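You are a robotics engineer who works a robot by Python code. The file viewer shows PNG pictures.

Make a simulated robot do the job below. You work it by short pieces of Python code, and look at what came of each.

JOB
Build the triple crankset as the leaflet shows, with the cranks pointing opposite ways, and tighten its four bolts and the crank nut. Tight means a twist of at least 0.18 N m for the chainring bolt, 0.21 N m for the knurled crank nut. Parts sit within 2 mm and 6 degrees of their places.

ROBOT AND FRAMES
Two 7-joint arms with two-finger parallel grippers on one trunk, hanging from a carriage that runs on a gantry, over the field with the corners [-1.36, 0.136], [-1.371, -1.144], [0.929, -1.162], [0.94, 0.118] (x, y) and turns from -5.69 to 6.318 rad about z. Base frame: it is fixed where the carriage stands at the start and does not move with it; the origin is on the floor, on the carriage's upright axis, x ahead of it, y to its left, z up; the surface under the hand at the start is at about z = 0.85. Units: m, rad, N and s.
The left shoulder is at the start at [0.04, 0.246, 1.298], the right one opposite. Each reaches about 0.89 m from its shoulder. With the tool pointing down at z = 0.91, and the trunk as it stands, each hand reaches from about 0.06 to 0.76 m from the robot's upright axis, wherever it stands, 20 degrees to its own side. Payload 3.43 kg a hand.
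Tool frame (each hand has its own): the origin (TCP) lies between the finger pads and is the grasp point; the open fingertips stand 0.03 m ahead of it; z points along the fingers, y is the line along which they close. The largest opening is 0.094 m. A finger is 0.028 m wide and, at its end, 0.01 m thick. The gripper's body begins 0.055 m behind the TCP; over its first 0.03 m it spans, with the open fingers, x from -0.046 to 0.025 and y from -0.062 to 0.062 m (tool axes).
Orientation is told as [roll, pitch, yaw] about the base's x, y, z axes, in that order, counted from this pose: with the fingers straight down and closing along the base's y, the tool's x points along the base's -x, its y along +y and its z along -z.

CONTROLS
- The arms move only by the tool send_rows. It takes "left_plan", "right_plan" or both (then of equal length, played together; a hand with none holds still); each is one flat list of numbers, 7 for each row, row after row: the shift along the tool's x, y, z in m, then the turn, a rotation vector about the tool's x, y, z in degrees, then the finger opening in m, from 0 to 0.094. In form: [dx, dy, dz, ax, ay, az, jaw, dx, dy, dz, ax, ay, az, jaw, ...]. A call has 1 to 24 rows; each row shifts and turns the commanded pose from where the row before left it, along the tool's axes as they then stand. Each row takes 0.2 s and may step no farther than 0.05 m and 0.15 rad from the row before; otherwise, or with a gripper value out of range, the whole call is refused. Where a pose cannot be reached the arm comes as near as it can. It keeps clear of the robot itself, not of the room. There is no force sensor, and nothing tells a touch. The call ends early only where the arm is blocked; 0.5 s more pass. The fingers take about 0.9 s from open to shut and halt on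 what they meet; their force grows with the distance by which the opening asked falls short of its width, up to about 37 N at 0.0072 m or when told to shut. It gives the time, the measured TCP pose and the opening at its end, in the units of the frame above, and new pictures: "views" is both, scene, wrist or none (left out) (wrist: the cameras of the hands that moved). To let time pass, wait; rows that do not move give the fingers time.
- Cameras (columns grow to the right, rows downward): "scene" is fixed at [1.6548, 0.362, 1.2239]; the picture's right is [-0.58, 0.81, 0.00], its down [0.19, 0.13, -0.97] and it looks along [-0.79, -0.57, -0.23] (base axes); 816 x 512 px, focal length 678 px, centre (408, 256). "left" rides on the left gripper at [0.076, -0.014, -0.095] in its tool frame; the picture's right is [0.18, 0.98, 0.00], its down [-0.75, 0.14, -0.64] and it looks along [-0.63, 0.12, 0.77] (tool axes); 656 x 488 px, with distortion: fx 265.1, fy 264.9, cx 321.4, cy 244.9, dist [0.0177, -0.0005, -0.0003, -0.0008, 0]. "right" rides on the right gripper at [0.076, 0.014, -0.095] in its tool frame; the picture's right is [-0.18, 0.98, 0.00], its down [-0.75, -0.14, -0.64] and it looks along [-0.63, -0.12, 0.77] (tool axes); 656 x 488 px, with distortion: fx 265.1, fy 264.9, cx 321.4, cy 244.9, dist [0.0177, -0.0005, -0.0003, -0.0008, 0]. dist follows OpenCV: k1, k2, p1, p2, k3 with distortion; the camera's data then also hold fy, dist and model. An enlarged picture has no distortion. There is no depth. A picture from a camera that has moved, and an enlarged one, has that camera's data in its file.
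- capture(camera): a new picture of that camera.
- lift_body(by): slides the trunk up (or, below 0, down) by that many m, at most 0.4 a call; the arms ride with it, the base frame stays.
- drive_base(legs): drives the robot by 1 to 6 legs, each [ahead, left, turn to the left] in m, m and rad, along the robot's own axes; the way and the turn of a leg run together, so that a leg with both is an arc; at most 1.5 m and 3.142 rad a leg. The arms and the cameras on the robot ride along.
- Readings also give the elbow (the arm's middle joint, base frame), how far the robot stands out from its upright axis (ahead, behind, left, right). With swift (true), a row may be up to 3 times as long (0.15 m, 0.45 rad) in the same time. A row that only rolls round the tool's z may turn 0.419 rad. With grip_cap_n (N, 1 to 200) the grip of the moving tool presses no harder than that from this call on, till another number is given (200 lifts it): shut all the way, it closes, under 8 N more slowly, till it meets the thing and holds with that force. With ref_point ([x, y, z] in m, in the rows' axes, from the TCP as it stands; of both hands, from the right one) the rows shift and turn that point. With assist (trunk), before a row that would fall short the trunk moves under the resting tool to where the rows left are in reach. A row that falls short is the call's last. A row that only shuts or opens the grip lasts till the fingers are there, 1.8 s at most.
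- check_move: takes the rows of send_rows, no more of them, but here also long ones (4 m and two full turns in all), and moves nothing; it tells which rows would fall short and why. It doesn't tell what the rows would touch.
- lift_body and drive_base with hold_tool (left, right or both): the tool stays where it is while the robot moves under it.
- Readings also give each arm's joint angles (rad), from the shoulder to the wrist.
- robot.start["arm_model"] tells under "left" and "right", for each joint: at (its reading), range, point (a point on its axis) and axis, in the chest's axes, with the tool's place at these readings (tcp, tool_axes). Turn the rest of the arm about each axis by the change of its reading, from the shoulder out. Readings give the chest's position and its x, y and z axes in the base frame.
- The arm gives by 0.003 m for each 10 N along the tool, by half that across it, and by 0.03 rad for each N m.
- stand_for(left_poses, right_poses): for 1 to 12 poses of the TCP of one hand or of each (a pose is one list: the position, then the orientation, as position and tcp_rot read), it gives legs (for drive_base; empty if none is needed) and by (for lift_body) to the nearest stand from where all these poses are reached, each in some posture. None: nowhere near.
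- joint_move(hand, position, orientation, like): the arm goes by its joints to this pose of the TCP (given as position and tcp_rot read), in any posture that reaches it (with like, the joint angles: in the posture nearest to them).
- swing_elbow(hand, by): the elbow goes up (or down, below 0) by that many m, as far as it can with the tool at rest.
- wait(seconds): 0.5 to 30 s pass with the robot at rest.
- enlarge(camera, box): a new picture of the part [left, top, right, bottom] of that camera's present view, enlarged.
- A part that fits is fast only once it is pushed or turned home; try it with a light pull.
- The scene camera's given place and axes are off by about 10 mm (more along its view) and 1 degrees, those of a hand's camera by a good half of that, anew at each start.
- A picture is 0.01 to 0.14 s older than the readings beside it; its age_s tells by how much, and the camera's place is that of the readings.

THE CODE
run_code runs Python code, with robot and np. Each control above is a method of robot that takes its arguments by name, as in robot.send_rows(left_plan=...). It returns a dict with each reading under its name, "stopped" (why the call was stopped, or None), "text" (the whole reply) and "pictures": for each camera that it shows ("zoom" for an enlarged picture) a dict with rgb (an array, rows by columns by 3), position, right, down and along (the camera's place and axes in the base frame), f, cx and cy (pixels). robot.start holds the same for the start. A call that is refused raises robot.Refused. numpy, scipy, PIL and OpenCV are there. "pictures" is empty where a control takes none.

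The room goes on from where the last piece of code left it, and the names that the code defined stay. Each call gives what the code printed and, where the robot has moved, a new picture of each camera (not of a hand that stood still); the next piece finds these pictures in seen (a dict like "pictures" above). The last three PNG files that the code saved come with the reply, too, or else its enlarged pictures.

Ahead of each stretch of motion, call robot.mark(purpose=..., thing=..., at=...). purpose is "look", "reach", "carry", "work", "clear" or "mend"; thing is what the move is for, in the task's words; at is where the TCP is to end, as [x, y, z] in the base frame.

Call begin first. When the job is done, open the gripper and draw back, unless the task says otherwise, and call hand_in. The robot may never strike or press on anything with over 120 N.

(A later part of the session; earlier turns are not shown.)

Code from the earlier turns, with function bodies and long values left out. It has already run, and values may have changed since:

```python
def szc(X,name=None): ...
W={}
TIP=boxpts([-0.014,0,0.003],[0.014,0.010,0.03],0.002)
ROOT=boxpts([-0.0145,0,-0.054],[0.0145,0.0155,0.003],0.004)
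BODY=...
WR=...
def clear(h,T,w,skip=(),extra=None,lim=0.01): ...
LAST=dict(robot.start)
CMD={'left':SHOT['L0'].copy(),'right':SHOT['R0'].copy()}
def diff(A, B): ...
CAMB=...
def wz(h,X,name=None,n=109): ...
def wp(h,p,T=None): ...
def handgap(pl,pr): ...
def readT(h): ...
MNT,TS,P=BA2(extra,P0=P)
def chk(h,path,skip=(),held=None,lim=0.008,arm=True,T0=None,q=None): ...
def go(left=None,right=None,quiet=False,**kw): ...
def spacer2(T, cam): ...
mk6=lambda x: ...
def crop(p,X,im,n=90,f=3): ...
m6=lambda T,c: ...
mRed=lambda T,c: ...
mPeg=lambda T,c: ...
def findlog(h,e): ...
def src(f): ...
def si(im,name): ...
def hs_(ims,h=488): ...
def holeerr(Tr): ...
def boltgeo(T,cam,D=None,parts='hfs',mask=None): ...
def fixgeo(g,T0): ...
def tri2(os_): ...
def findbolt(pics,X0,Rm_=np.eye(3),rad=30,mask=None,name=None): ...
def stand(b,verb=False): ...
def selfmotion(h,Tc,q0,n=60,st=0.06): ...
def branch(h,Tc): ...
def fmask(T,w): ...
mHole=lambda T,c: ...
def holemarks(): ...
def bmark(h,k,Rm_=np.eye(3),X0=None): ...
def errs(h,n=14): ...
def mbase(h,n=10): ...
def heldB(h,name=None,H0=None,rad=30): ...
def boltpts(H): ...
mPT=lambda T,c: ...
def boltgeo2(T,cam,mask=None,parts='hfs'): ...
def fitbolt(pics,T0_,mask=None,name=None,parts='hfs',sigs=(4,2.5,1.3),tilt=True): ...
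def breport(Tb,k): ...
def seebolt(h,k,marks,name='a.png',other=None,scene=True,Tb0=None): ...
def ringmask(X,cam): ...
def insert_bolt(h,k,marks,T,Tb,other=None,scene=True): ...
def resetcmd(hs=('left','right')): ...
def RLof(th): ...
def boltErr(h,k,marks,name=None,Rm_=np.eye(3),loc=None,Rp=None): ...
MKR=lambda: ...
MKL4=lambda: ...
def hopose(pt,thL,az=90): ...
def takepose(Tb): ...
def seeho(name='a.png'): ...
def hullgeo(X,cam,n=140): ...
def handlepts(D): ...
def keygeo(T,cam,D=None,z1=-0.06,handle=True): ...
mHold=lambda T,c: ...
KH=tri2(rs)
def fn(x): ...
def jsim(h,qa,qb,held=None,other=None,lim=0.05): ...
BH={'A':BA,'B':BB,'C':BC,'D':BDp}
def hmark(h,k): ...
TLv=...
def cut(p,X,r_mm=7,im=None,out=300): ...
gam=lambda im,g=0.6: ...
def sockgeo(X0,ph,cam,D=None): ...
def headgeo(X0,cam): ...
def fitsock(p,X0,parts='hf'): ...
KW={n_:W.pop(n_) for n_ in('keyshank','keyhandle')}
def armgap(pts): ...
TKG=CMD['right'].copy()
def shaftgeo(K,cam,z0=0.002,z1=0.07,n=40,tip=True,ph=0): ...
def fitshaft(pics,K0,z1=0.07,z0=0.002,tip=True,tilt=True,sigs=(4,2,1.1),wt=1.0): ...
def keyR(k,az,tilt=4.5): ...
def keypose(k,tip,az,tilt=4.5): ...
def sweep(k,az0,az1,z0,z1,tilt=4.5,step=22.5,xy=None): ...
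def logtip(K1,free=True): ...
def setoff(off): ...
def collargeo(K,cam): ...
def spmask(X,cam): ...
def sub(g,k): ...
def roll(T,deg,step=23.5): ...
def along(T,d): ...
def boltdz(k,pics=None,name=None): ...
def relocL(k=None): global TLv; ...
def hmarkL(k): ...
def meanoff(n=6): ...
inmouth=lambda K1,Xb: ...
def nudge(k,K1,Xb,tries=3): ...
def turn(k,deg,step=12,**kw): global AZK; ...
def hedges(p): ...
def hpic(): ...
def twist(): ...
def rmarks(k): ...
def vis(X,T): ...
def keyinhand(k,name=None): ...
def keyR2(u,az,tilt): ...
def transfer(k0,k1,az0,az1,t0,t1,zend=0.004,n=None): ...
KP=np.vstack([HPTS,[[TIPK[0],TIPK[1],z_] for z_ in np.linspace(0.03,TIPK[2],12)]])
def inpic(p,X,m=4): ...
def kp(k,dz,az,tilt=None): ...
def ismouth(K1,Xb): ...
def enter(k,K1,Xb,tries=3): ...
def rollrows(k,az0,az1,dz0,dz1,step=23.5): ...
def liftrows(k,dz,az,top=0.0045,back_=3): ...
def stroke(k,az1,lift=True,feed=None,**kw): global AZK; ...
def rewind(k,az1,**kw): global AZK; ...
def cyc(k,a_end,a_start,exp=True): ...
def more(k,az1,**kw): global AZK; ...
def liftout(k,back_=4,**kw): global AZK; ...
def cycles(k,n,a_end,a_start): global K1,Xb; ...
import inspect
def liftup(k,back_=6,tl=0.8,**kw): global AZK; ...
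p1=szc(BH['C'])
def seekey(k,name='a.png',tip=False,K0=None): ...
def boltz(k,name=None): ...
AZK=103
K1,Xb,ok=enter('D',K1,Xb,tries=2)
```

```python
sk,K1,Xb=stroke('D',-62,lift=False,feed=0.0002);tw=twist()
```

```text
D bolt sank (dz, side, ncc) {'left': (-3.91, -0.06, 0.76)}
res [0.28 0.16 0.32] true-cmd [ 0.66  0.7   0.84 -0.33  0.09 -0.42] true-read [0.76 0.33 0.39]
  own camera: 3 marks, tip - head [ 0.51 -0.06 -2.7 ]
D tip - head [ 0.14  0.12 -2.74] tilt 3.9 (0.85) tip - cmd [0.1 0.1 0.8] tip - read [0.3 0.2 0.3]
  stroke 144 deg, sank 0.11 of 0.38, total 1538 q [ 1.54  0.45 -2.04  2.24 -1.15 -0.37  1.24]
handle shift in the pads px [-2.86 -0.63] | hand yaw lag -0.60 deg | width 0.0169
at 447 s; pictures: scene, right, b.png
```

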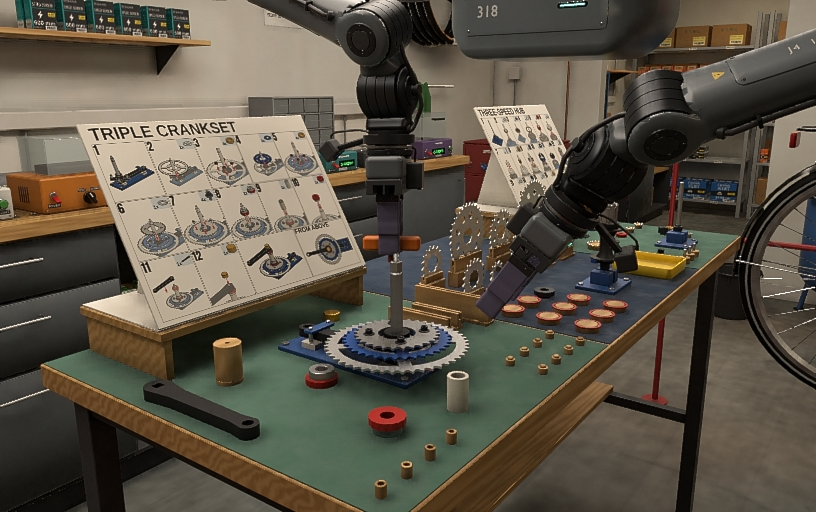

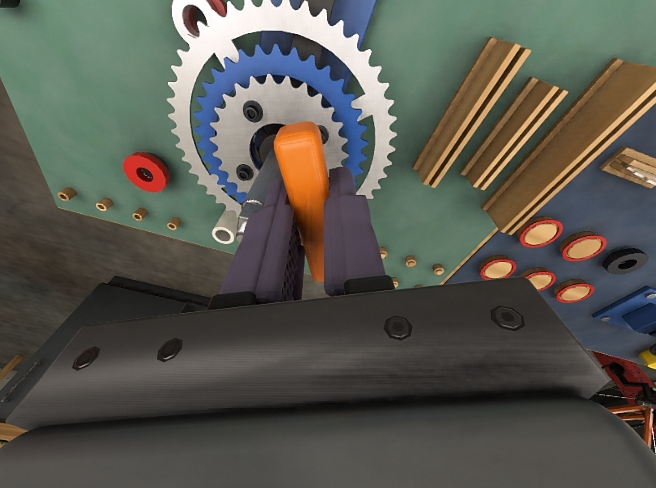

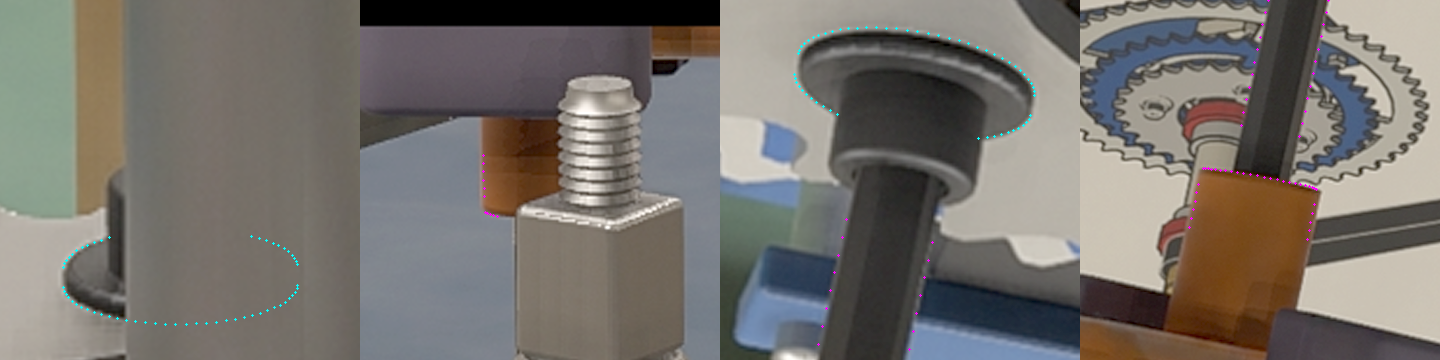

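```python
TILT=3.3
K1,Xb=more('D',-104)
```

```text
D bolt sank (dz, side, ncc) {'left': (-3.91, -0.03, 0.76)}
  no marks
D tip - head [ 0.13  0.03 -2.7 ] tilt 2.7 (0.83) tip - cmd [0.1 0.  0.9] tip - read [-0.2  0.2  0.3]
  more 42 deg, sank 0.00 of 0.12, total 1580 q [ 1.48  0.46 -1.96  2.22 -1.24 -0.36  1.96]
handle shift in the pads px [-2.75 -0.83] | hand yaw lag -0.06 deg | width 0.0169
at 448 s; pictures: scene, right, b.png
```

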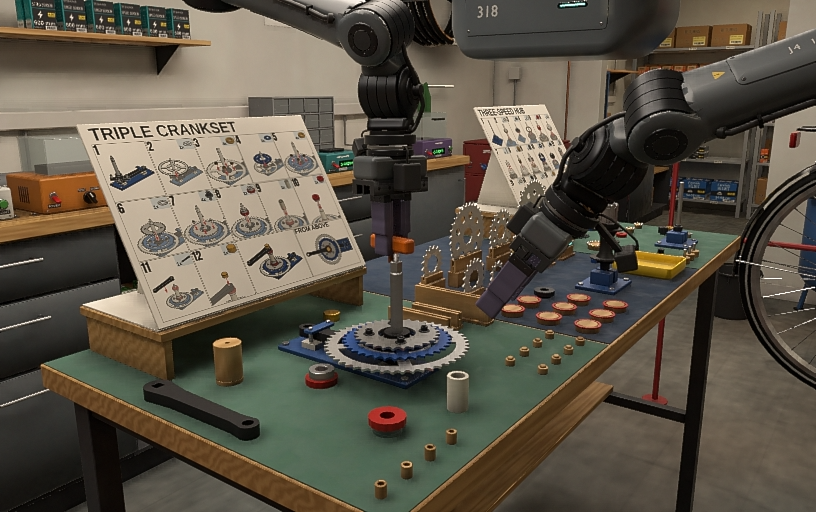

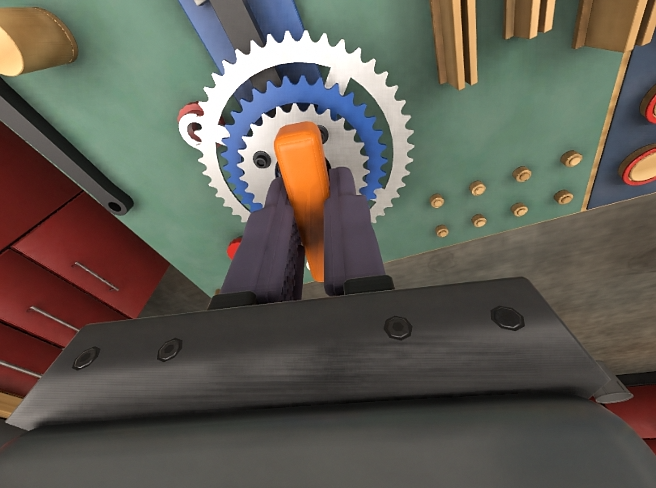

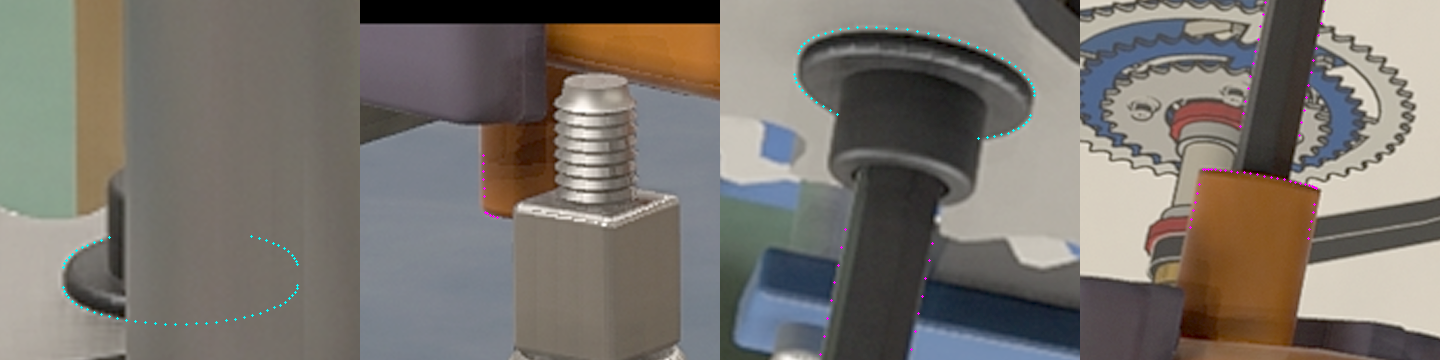

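```python
def rockout(k,tl=(2.0,0.3,2.3,4.3,2.3,0.5,2.0),bk=(3,4.5,5.5,6.5,7,7.5,8),dzs=(-0.002,0.001,0.003,0.003,0.003,0.003,0.004)):
    global AZK
    pr=[(kp(k,dz,AZK+b_,t_),0.0) for dz,b_,t_ in zip(dzs,bk,tl)]
    print('stuck clearance',min([c_[0] for b_,t_ in zip(bk,tl) for c_ in clear('right',kp(k,-0.003,AZK+b_,t_),0.018,('bolt'+k,'smallon','post'+k),KP,0.02)]))
    go(right=pr,quiet=True);AZK+=bk[-1]
    relocL(k);K1,Xb=seekey(k,'b.png',tip=True);d_=diff(CMD['right'],readT('right'));print('read-cmd',d_.round(2));free=K1[2,3]-Xb[2]>0.0012 and d_[2]>-3.5
    if free:logtip(K1,True)
    return K1,Xb,free
robot.mark(purpose='clear',thing='hex key out of bolt D',at=list(map(float,kp('D',0.004,AZK+8)[:3,3])))
K1,Xb,free=rockout('D');print(free);tw=twist()
for j in 'ABCD':
    print(j,fitsock(wp('left',wz('left',BH[j]),TLv),BH[j]),fitsock(szc(BH[j]),BH[j]) if j!='D' else '')
```

```text
stuck clearance 7.6
res [0.] true-cmd [ 0.57 -0.25  0.53  0.17 -0.01 -0.88] true-read [ 1.24 -0.62  0.19]
  own camera: 1 marks, tip - head [0.65 0.08 4.55]
D tip - head [0.89 1.72 5.  ] tilt 2.3 (0.83) tip - cmd [0.9 1.7 1. ] tip - read [1.5 1.1 0.6]
read-cmd [-0.68  0.37  0.34  0.14 -0.   -0.79]
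True
handle shift in the pads px [-2.13 -0.18] | hand yaw lag -0.79 deg | width 0.0169
A (array([ 0.9795, -0.1944,  0.9159]), np.float64(38.48575360696398), np.float64(0.17920950145313908)) (array([ 0.9795, -0.1945,  0.9159]), np.float64(35.04826047771333), np.float64(0.2040628081336111))
B (array([ 0.9798, -0.1408,  0.9157]), np.float64(41.794288662209226), np.float64(0.19582710192549724)) (array([ 0.9799, -0.1408,  0.9157]), np.float64(38.58801707665366), np.float64(0.14657371207192993))
C (array([ 0.9262, -0.1404,  0.9158]), np.float64(0.03521671611358947), np.float64(0.21198537325641975)) (array([ 0.9262, -0.1404,  0.9158]), np.float64(57.40366182913155), np.float64(0.08522720825906216))
D (array([ 0.9259, -0.194 ,  0.9159]), np.float64(31.52869827561244), np.float64(0.14278690807452332))
at 449 s; pictures: scene, right, b.png
```

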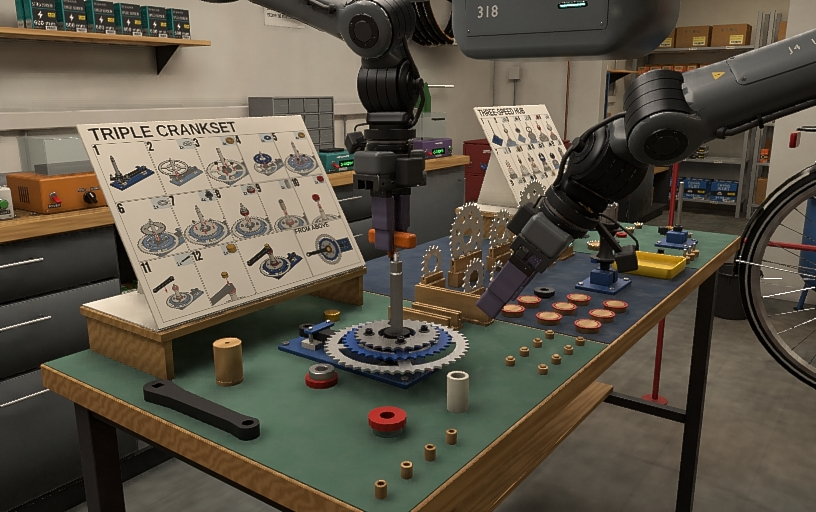

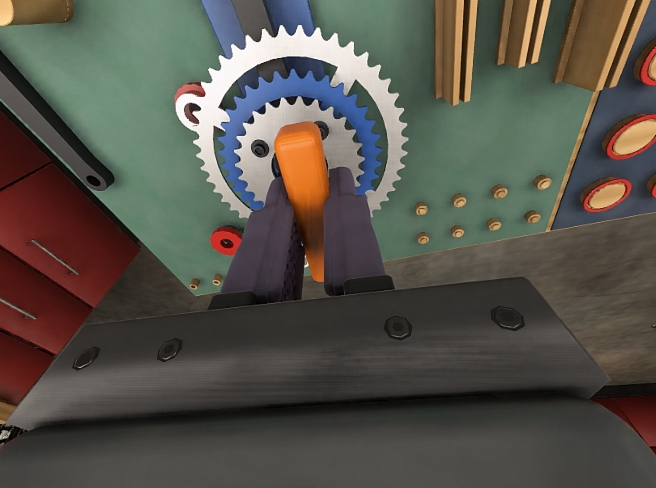

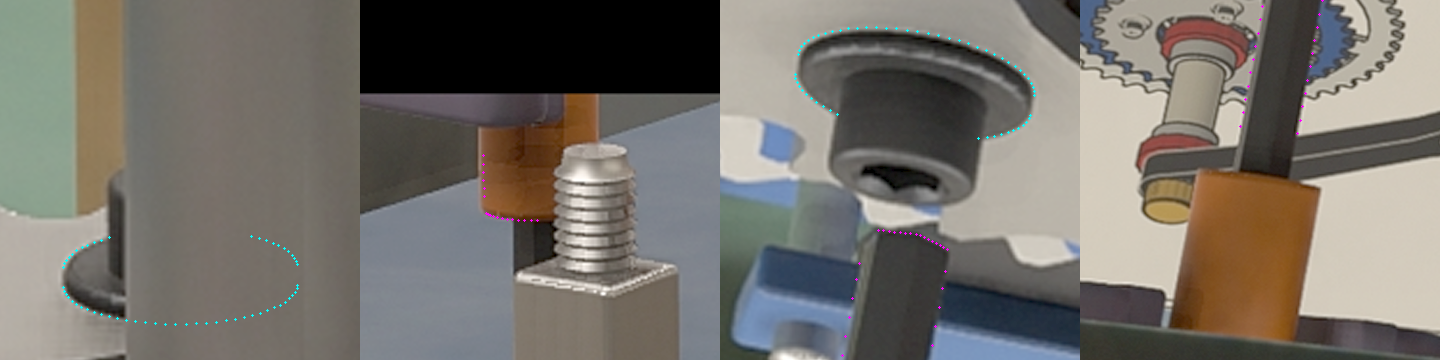

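```python
TILT=2.0
setoff(meanoff())
pr=transfer('D','A',AZK,-83,2.0,TILT,zend=0.003)
r_=chk('right',pr,held=KP);print(r_)
print([(az_,[(round(float(c_[0]),1),c_[1],c_[2]) for c_ in clear('right',kp('A',-0.003,az_),0.018,('boltA','smallon','postA'),KP,0.015)[:1]]) for az_ in (-83,-100,-120,-145)])
assert r_[0]>1.2 and r_[1]>0.03
robot.mark(purpose='carry',thing='hex key to chainring bolt A',at=list(map(float,pr[-1][0][:3,3])))
go(right=pr,quiet=True,swift=True);AZK=-83
boltz('A');K1,Xb=seekey('A',tip=True);logtip(K1,True);print(np.round(LAST['right_joint angles'],2))
```

```text
right 8 rows; near: [(2.9, 0, 'held', 'boltD'), (3.2, 7, 'held', 'boltA')] | arm gap 0.159 thread, ik err 0.0000, margin 0.23 [ 1.56  0.45 -1.97  2.01 -1.18 -0.15  1.4 ]
(2.9, np.float64(0.15893486406389876), np.float64(8.356077502923636e-08))
[(-83, [(10.2, 'held', 'spindle')]), (-100, [(9.6, 'fing', 'spindle')]), (-120, [(11.7, 'held', 'blueon')]), (-145, [(11.7, 'held', 'blueon')])]
A bolt sank (dz, side, ncc) {'scene': (-3.96, 0.0, 0.78), 'left': (-3.97, 0.06, 0.77)}
A tip - head [-0.21 -0.38 -0.12] tilt 2.6 (0.82) tip - cmd [-0.2 -0.4 -3.2] tip - read [-0.2  0.9 -0.1]
[ 1.54  0.47 -1.96  2.02 -1.18 -0.17  1.41]
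at 451 s; pictures: scene, right, a.png
```

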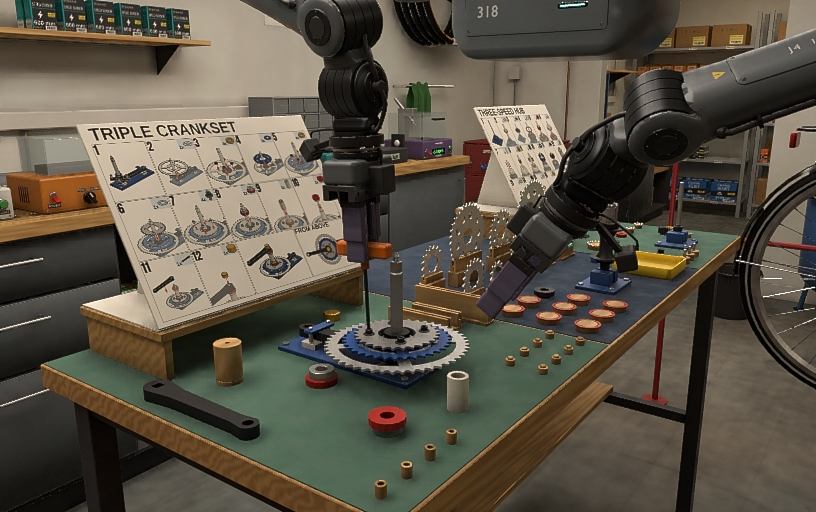

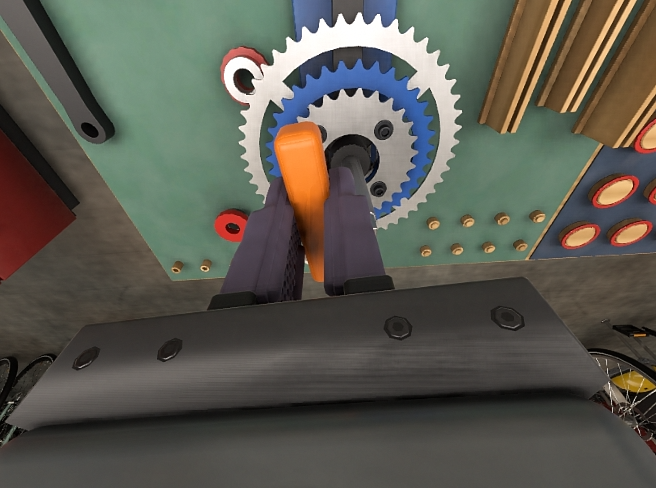

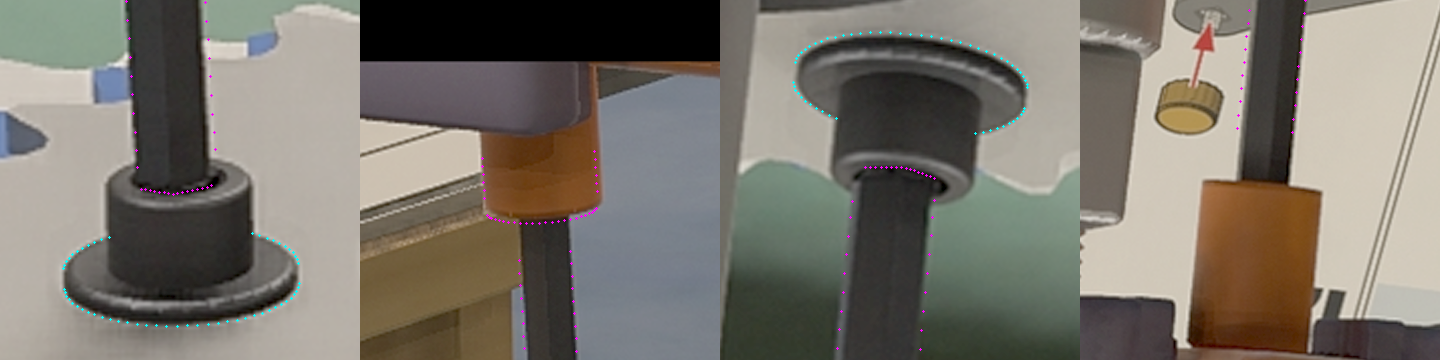

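```python
tw=twist()
robot.mark(purpose='work',thing='chainring bolt A, with the hex key',at=list(map(float,kp('A',-0.003,-145)[:3,3])))
setoff(meanoff())
sk,K1,Xb=stroke('A',-145,lift=False,feed=0.0001);tw=twist()
```

```text
handle shift in the pads px [-1.28  0.27] | hand yaw lag -1.01 deg | width 0.0169
A bolt sank (dz, side, ncc) {'scene': (-4.0, 0.0, 0.8), 'left': (-4.02, 0.03, 0.78)}
A tip - head [ 0.05 -0.22 -2.53] tilt 1.7 (0.83) tip - cmd [ 0.  -0.2  0.9] tip - read [1.7 0.3 0.2]
  stroke 62 deg, sank 0.04 of 0.15, total 1550 q [ 1.46  0.48 -1.87  2.   -1.27 -0.21  2.47]
handle shift in the pads px [-1.34 -0.71] | hand yaw lag -0.32 deg | width 0.0169
at 453 s; pictures: scene, right, b.png
```

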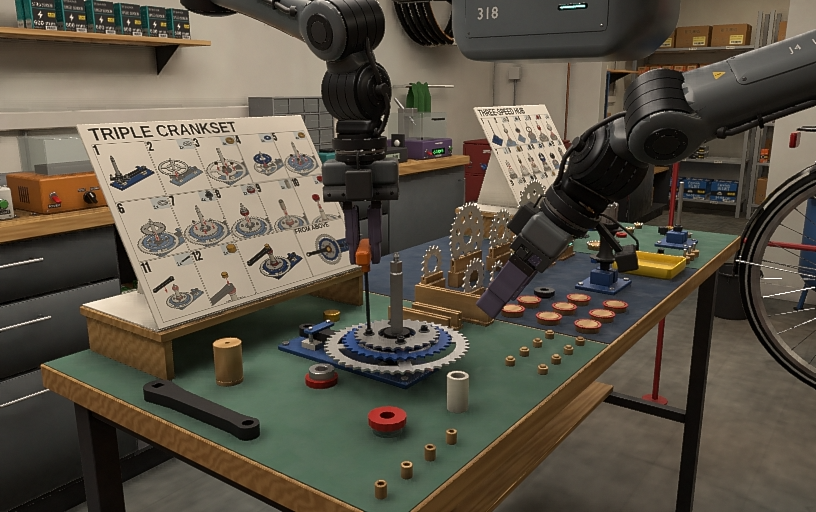

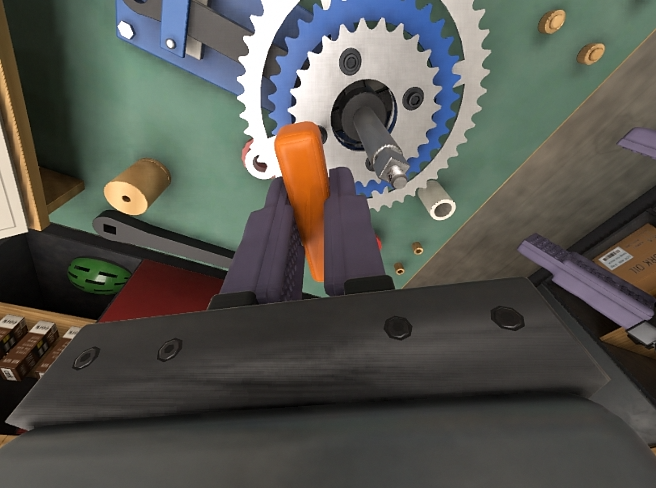

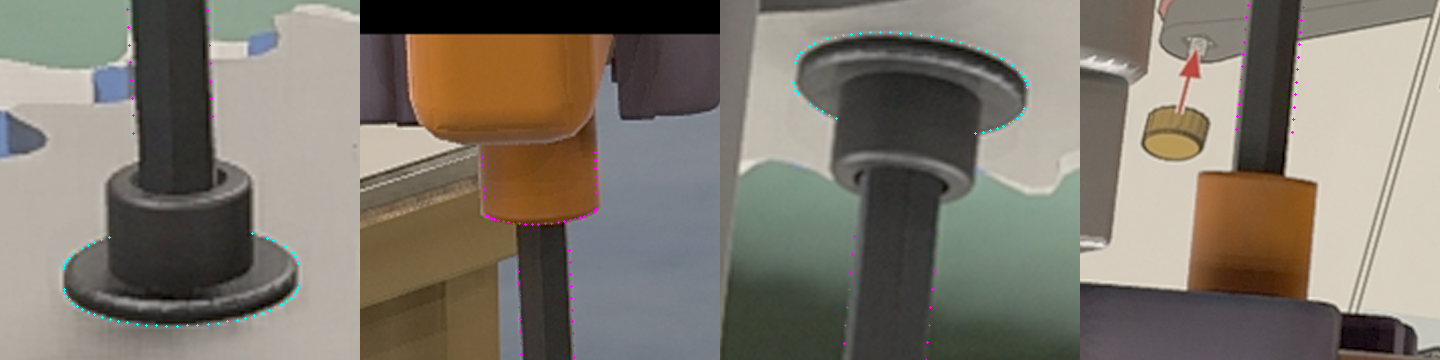

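```python
K1,Xb=more('A',-170)
```

```text
A bolt sank (dz, side, ncc) {'scene': (-4.03, 0.01, 0.8), 'left': (-4.08, 0.1, 0.78)}
A tip - head [ 0.06 -0.16 -2.67] tilt 1.8 (0.86) tip - cmd [ 0.1 -0.2  0.9] tip - read [0.4 0.2 0.1]
  more 25 deg, sank 0.03 of 0.07, total 1575 q [ 1.48  0.48 -1.88  2.   -1.25 -0.2   2.9 ]
handle shift in the pads px [-1.9  -0.68] | hand yaw lag -0.33 deg | width 0.0169
at 454 s; pictures: scene, right, b.png
```

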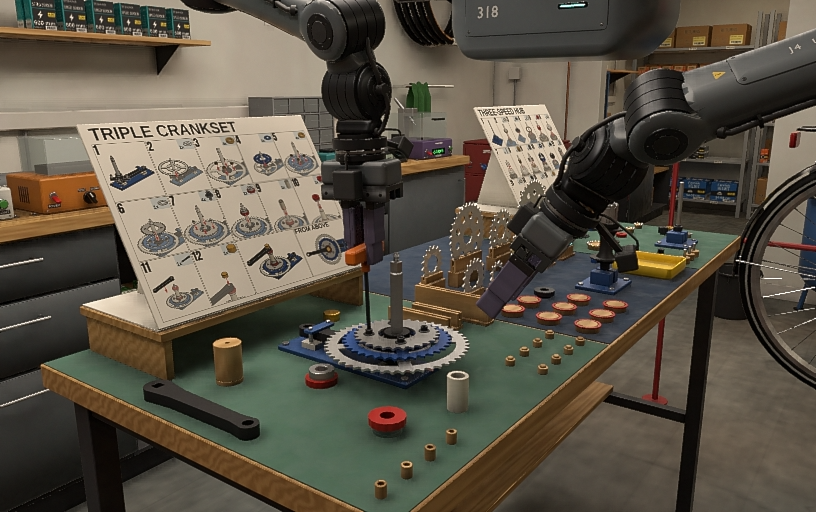

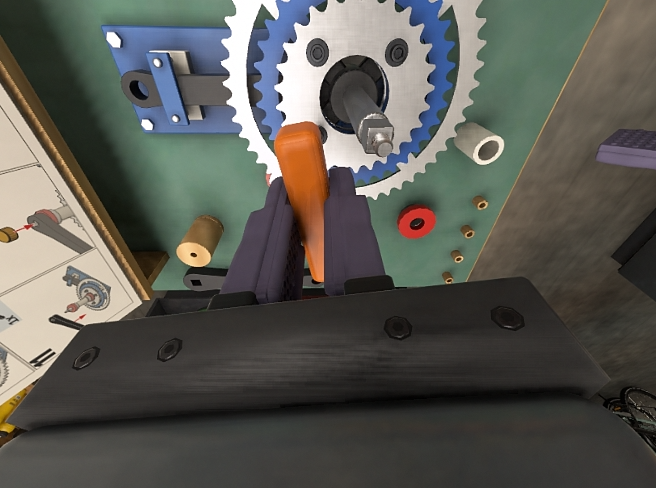

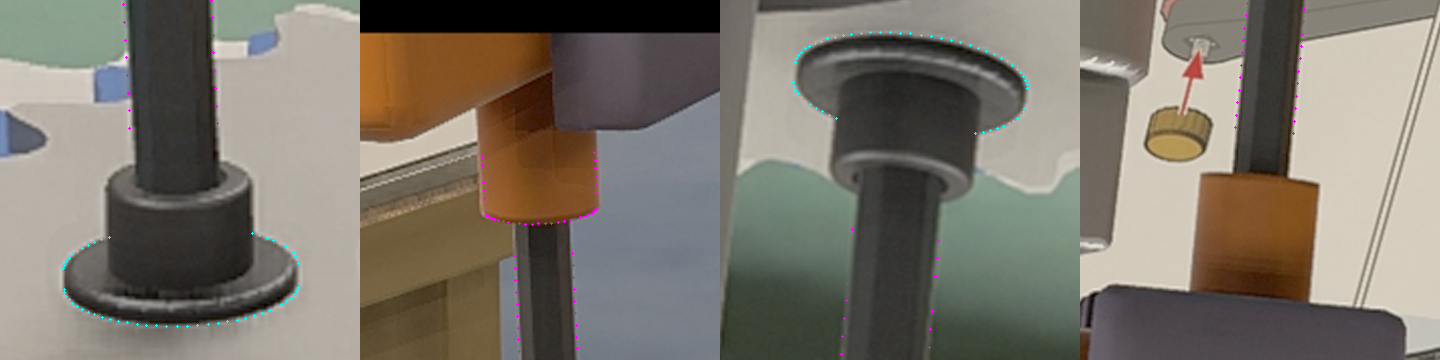

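```python
robot.mark(purpose='clear',thing='hex key out of bolt A',at=list(map(float,kp('A',0.004,AZK+8)[:3,3])))
K1,Xb,free=rockout('A',tl=(1.0,0.0,2.0,4.0,2.0,0.3,2.0));print(free);tw=twist()
for j in 'AB':
    print(j,fitsock(wp('left',wz('left',BH[j]),TLv),BH[j]),fitsock(szc(BH[j]),BH[j]) if j!='D' else '')
boltz('A')
```

```text
stuck clearance 5.6
A tip - head [ 0.16 -1.99  4.63] tilt 2.2 (0.91) tip - cmd [ 0.2 -2.   0.6] tip - read [-0.3  0.7  0.3]
read-cmd [ 0.55 -2.45  0.36 -0.13  0.05 -1.07]
True
handle shift in the pads px [-0.86 -0.23] | hand yaw lag -1.07 deg | width 0.0169
A (array([ 0.9795, -0.1945,  0.9158]), np.float64(24.26522116268562), np.float64(0.1648977362250873)) (array([ 0.9795, -0.1945,  0.9158]), np.float64(27.414549456640867), np.float64(0.17007256371905632))
B (array([ 0.9798, -0.1408,  0.9157]), np.float64(41.6198481737852), np.float64(0.1836835311545476)) (array([ 0.9799, -0.1408,  0.9157]), np.float64(39.18561153348756), np.float64(0.1535968418450604))
A bolt sank (dz, side, ncc) {'scene': (-4.02, 0.0, 0.81), 'left': (-4.07, 0.06, 0.78)}
at 456 s; pictures: scene, right, b.png
```

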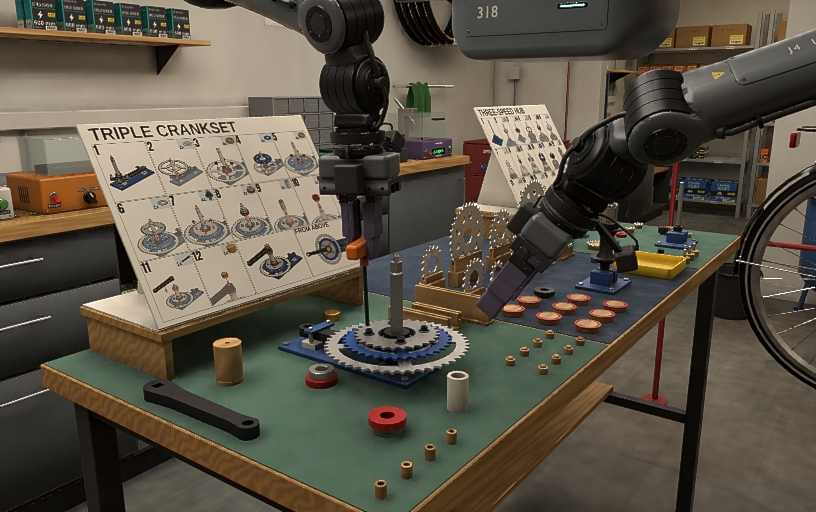

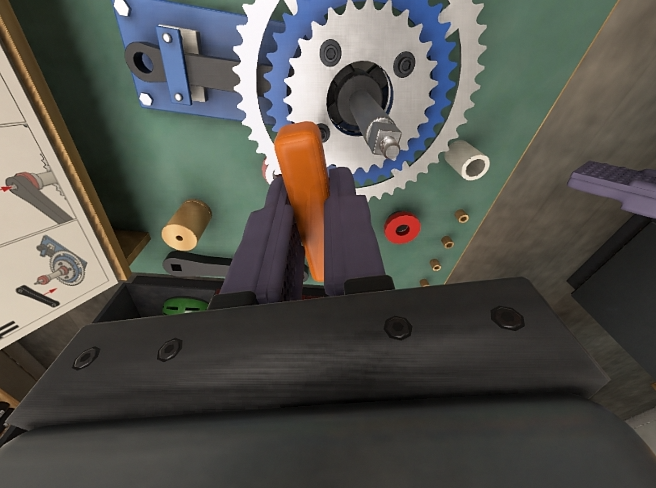

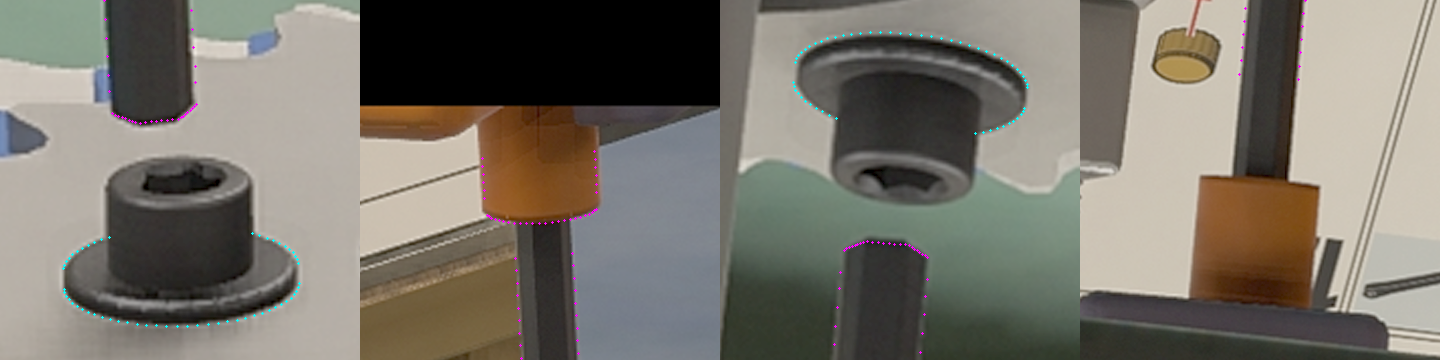

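```python
setoff(meanoff())
pr=transfer('A','B',AZK,-20,2.0,TILT,zend=0.0035)
r_=chk('right',pr,held=KP);print(r_,handgap([(TLv,0.07)],pr))
print([(az_,[(round(float(c_[0]),1),c_[1],c_[2]) for c_ in clear('right',kp('B',-0.003,az_),0.018,('boltB','smallon','postB'),KP,0.015)[:1]]) for az_ in (-20,-50,-80,-90)])
assert r_[0]>1.2 and r_[1]>0.03
robot.mark(purpose='carry',thing='hex key to chainring bolt B',at=list(map(float,pr[-1][0][:3,3])))
go(right=pr,quiet=True,swift=True);AZK=-20
boltz('B');K1,Xb=seekey('B',tip=True);logtip(K1,True);print(np.round(LAST['right_joint angles'],2))
```

```text
right 8 rows; near: [(-0.4, 7, 'held', 'boltB'), (6.7, 0, 'held', 'boltA')] | arm gap 0.159 thread, ik err 0.0000, margin 0.23 [ 1.68  0.18 -2.09  1.91 -1.08 -0.03  0.47]
(-0.4, np.float64(0.15933932741198611), np.float64(2.2138546010868996e-08)) 0.08588739028363894
[(-20, [(10.4, 'fing', 'spindle')]), (-50, [(11.6, 'held', 'blueon')]), (-80, [(8.9, 'fing', 'spindle')]), (-90, [(9.2, 'fing', 'spindle')])]
Traceback (most recent call last):
  File "code269", line 5, in <module>
    assert r_[0]>1.2 and r_[1]>0.03
           ^^^^^^^^^^^^^^^^^^^^^^^^
AssertionError
at 456 s; pictures: none, as the robot has not moved
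```

```python
print({n:W[n] for n in W if n.startswith('bolt')})
robot.mark(purpose='carry',thing='hex key to chainring bolt B',at=list(map(float,pr[-1][0][:3,3])))
go(right=pr,quiet=True,swift=True);AZK=-20
boltz('B');K1,Xb=seekey('B',tip=True);logtip(K1,True);print(np.round(LAST['right_joint angles'],2))
```

```text
{'boltC': <function wc.<locals>.<lambda> at 0x7f70a51d8ea0>, 'boltB': <function wc.<locals>.<lambda> at 0x7f70a51d8fe0>, 'boltA': <function wc.<locals>.<lambda> at 0x7f70a51d9260>, 'boltD': <function wc.<locals>.<lambda> at 0x7f70a51d9a80>}
B bolt sank (dz, side, ncc) {'scene': (-4.03, -0.03, 0.69), 'left': (-4.03, -0.02, 0.79)}
B tip - head [-0.88 -2.24  3.42] tilt 2.2 (0.88) tip - cmd [-0.9 -2.2 -0.1] tip - read [0.5 0.  0.1]
[ 1.68  0.18 -2.09  1.91 -1.08 -0.03  0.48]
at 458 s; pictures: scene, right, a.png
```

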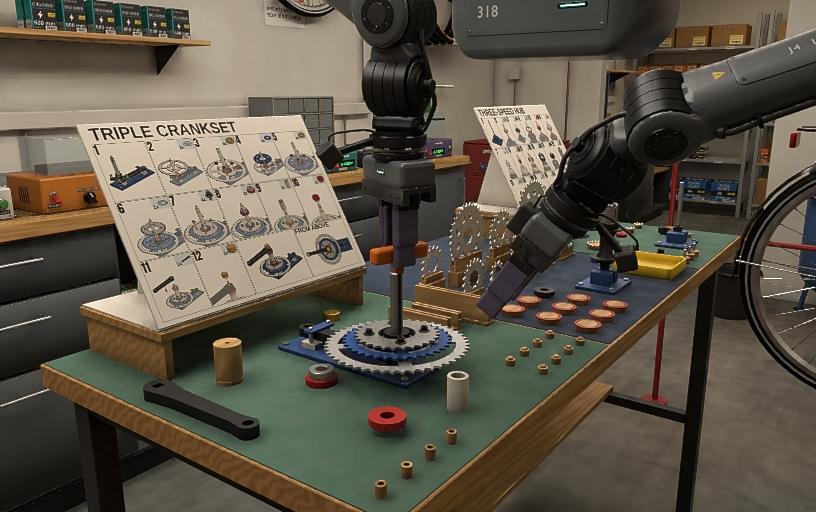

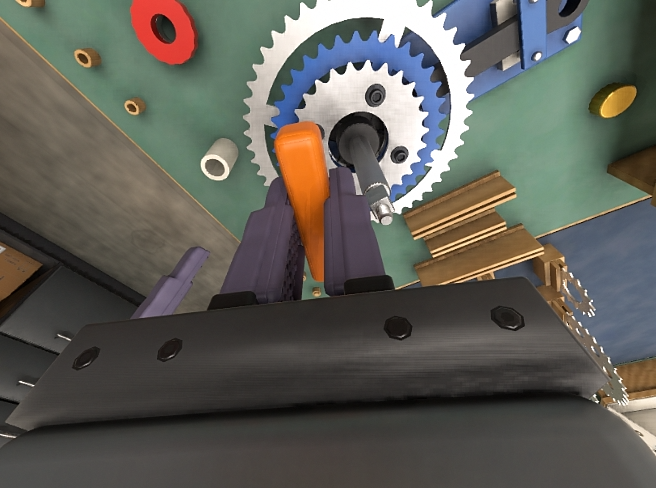

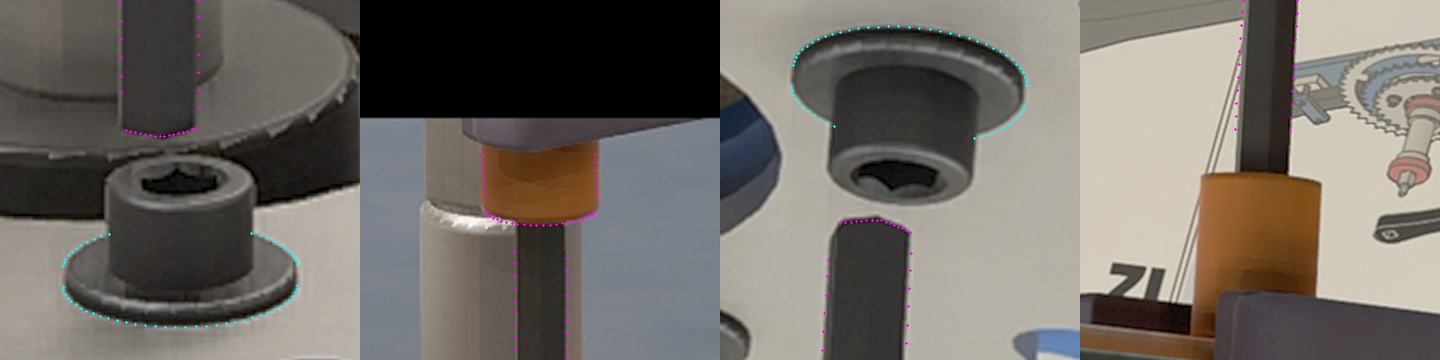

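```python
robot.mark(purpose='work',thing='chainring bolt B, with the hex key',at=list(map(float,kp('B',-0.003,-70)[:3,3])))
K1,Xb,ok=enter('B',K1,Xb,tries=2);print(ok);tw=twist()
if ok:
    sk,K1,Xb=stroke('B',-70,lift=False,feed=0.0001);tw=twist()
```

```text
B tip - head [-0.19  0.09 -0.93] tilt 2.1 (0.87) tip - cmd [-0.2  0.1 -0.1] tip - read [-0.1  0.3 -0.1]
True
handle shift in the pads px [-0.76  0.1 ] | hand yaw lag -0.96 deg | width 0.0169
B bolt sank (dz, side, ncc) {'scene': (-4.05, -0.0, 0.7), 'left': (-4.04, -0.0, 0.79)}
B tip - head [-0.13  0.06 -2.85] tilt 2.1 (0.83) tip - cmd [-0.1  0.1  0.6] tip - read [0.1 0.7 0.6]
  stroke 50 deg, sank 0.02 of 0.12, total 1566 q [ 1.58  0.21 -2.01  1.87 -1.17 -0.09  1.29]
handle shift in the pads px [-1.65 -0.73] | hand yaw lag -0.43 deg | width 0.0169
at 460 s; pictures: scene, right, a.png, b.png
```

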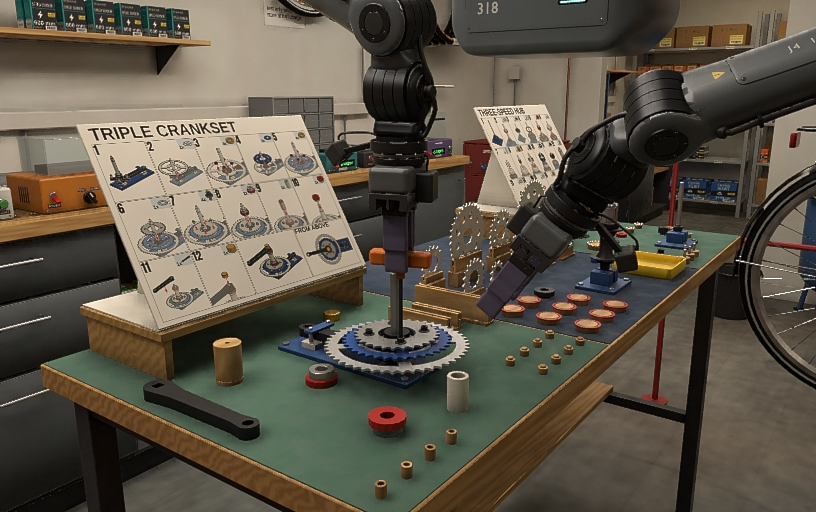

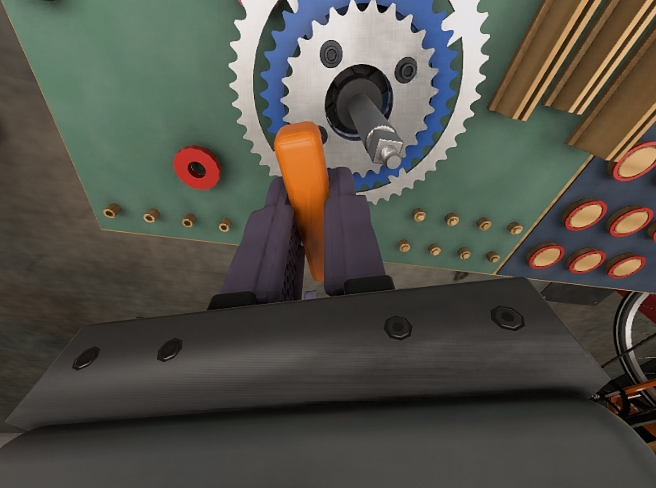

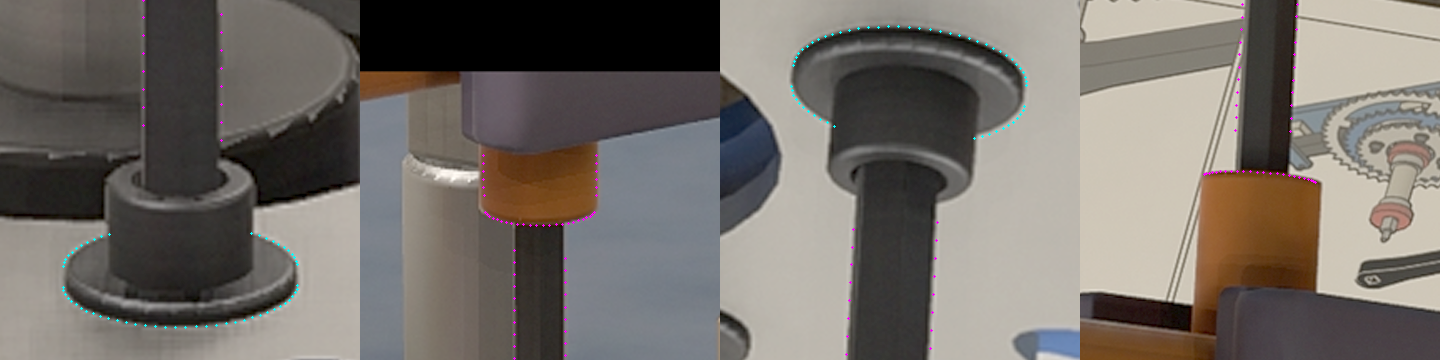

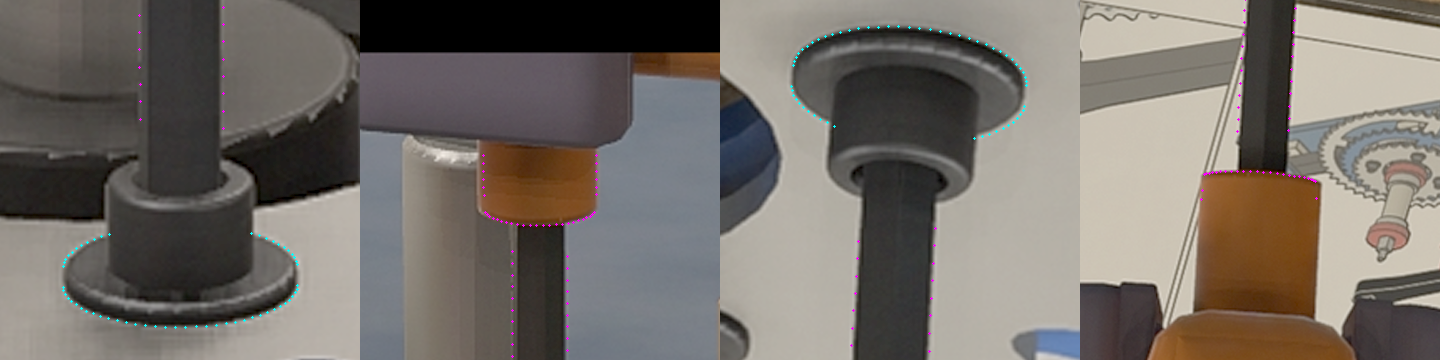

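```python
K1,Xb=more('B',-95)
robot.mark(purpose='clear',thing='hex key out of bolt B',at=list(map(float,kp('B',0.004,AZK+8)[:3,3])))
K1,Xb,free=rockout('B',tl=(1.0,0.0,2.0,4.0,2.0,0.3,1.5));print(free);tw=twist()
for j in 'ABC':
    print(j,fitsock(wp('left',wz('left',BH[j]),TLv),BH[j]),fitsock(szc(BH[j]),BH[j]) if j!='D' else '')
for j in 'ABCD':boltz(j)
```

```text
B bolt sank (dz, side, ncc) {'scene': (-4.06, 0.0, 0.7), 'left': (-4.06, -0.01, 0.78)}
B tip - head [-0.   -0.19 -2.92] tilt 2.1 (0.85) tip - cmd [-0.  -0.2  0.7] tip - read [ 0.8  0.1 -0.3]
  more 25 deg, sank 0.01 of 0.07, total 1592 q [ 1.53  0.23 -1.95  1.87 -1.23 -0.13  1.71]
handle shift in the pads px [-2.28 -0.9 ] | hand yaw lag -0.06 deg | width 0.0169
stuck clearance 5.9
B tip - head [0.01 1.52 1.61] tilt 1.6 (0.78) tip - cmd [ 0.   1.5 -2.4] tip - read [0.7 0.2 0.3]
read-cmd [-0.07  0.73 -2.71  0.23  0.26 -0.96]
True
handle shift in the pads px [-0.98 -0.32] | hand yaw lag -0.96 deg | width 0.0169
A (array([ 0.9794, -0.1945,  0.9158]), np.float64(23.830120961241445), np.float64(0.12242029971305013)) (array([ 0.9795, -0.1945,  0.9159]), np.float64(25.907045216740084), np.float64(0.17447751018531088))
B (array([ 0.9798, -0.1408,  0.9156]), np.float64(55.07065762489661), np.float64(0.11680159049326466)) (array([ 0.9799, -0.1408,  0.9157]), np.float64(42.97078412054444), np.float64(0.11540626879239191))
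C (array([ 0.9262, -0.1404,  0.9157]), np.float64(0.679690410430513), np.float64(0.20717966370428442)) (array([ 0.9262, -0.1404,  0.9158]), np.float64(58.68850129718016), np.float64(0.08159232332453048))
A bolt sank (dz, side, ncc) {'scene': (-4.04, 0.01, 0.79), 'left': (-4.0, 0.14, 0.78)}
B bolt sank (dz, side, ncc) {'scene': (-4.06, 0.01, 0.7), 'left': (-4.06, -0.03, 0.78)}
C bolt sank (dz, side, ncc) {'scene': (-4.08, 0.0, 0.83), 'left': (-4.06, 0.01, 0.71)}
D bolt sank (dz, side, ncc) {'left': (-3.92, 0.02, 0.76)}
at 463 s; pictures: scene, right, b.png
```

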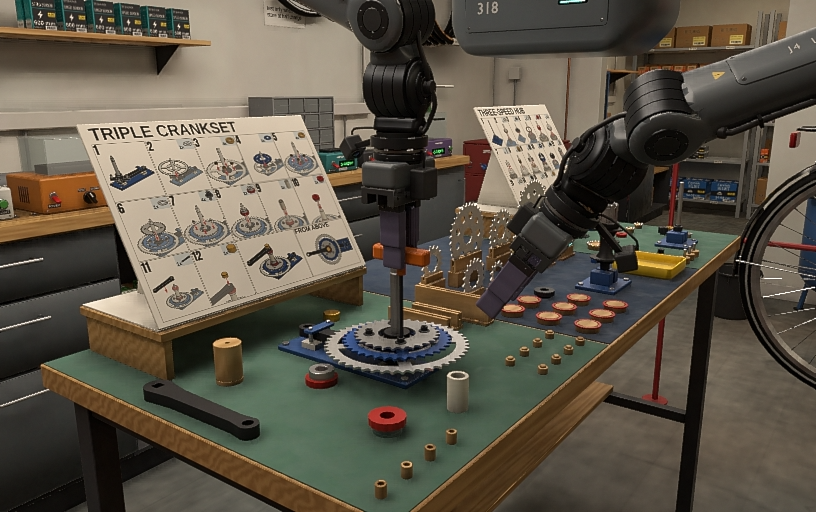

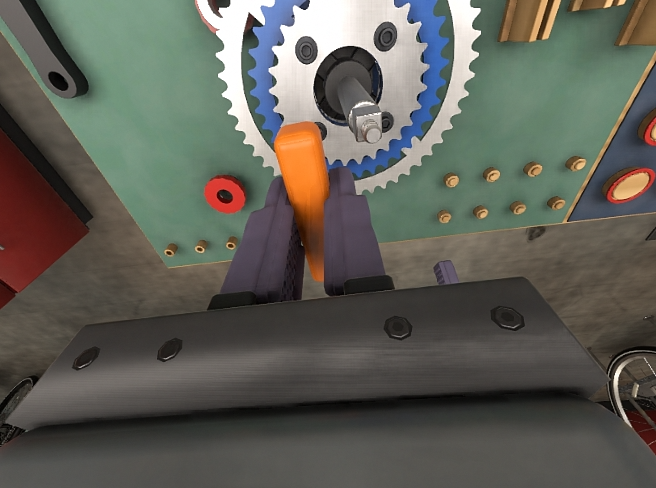

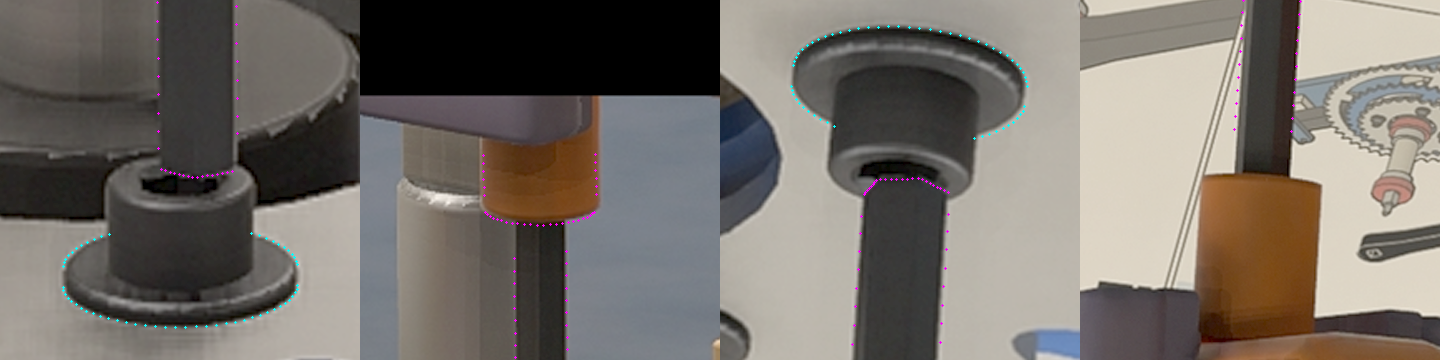

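```python
for n in W:print(n,[np.round(c_.cell_contents,4).tolist() if not callable(c_.cell_contents) else 'f' for c_ in (W[n].__closure__ or [])],W[n].__code__.co_freevars)
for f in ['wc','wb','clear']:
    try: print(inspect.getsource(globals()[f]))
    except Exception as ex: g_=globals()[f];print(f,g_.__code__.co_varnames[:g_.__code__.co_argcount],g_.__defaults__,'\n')
for n in KW:print(n,[np.round(c_.cell_contents,4).tolist() for c_ in KW[n].__closure__])
print(TIP.min(0),TIP.max(0),ROOT.min(0),ROOT.max(0),BODY.min(0),BODY.max(0),CAMB['right'].min(0),CAMB['right'].max(0),CAMB['left'].min(0),CAMB['left'].max(0),WR.min(0),WR.max(0))
print(TKG.round(4))
p1=szc(P['cupA']);si(np.hstack([gam(cut(p1,P['cupA'],45,out=800)[0],0.8),gam(cut(szc(KH),KH,35,out=800)[0],0.8)]),'a.png')
```

```text
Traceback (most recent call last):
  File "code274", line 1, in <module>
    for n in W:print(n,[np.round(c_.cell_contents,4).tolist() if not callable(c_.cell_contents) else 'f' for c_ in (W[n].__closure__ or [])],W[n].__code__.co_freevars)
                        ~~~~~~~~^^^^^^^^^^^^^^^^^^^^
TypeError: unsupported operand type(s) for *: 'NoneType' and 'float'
at 463 s; pictures: none, as the robot has not moved
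```

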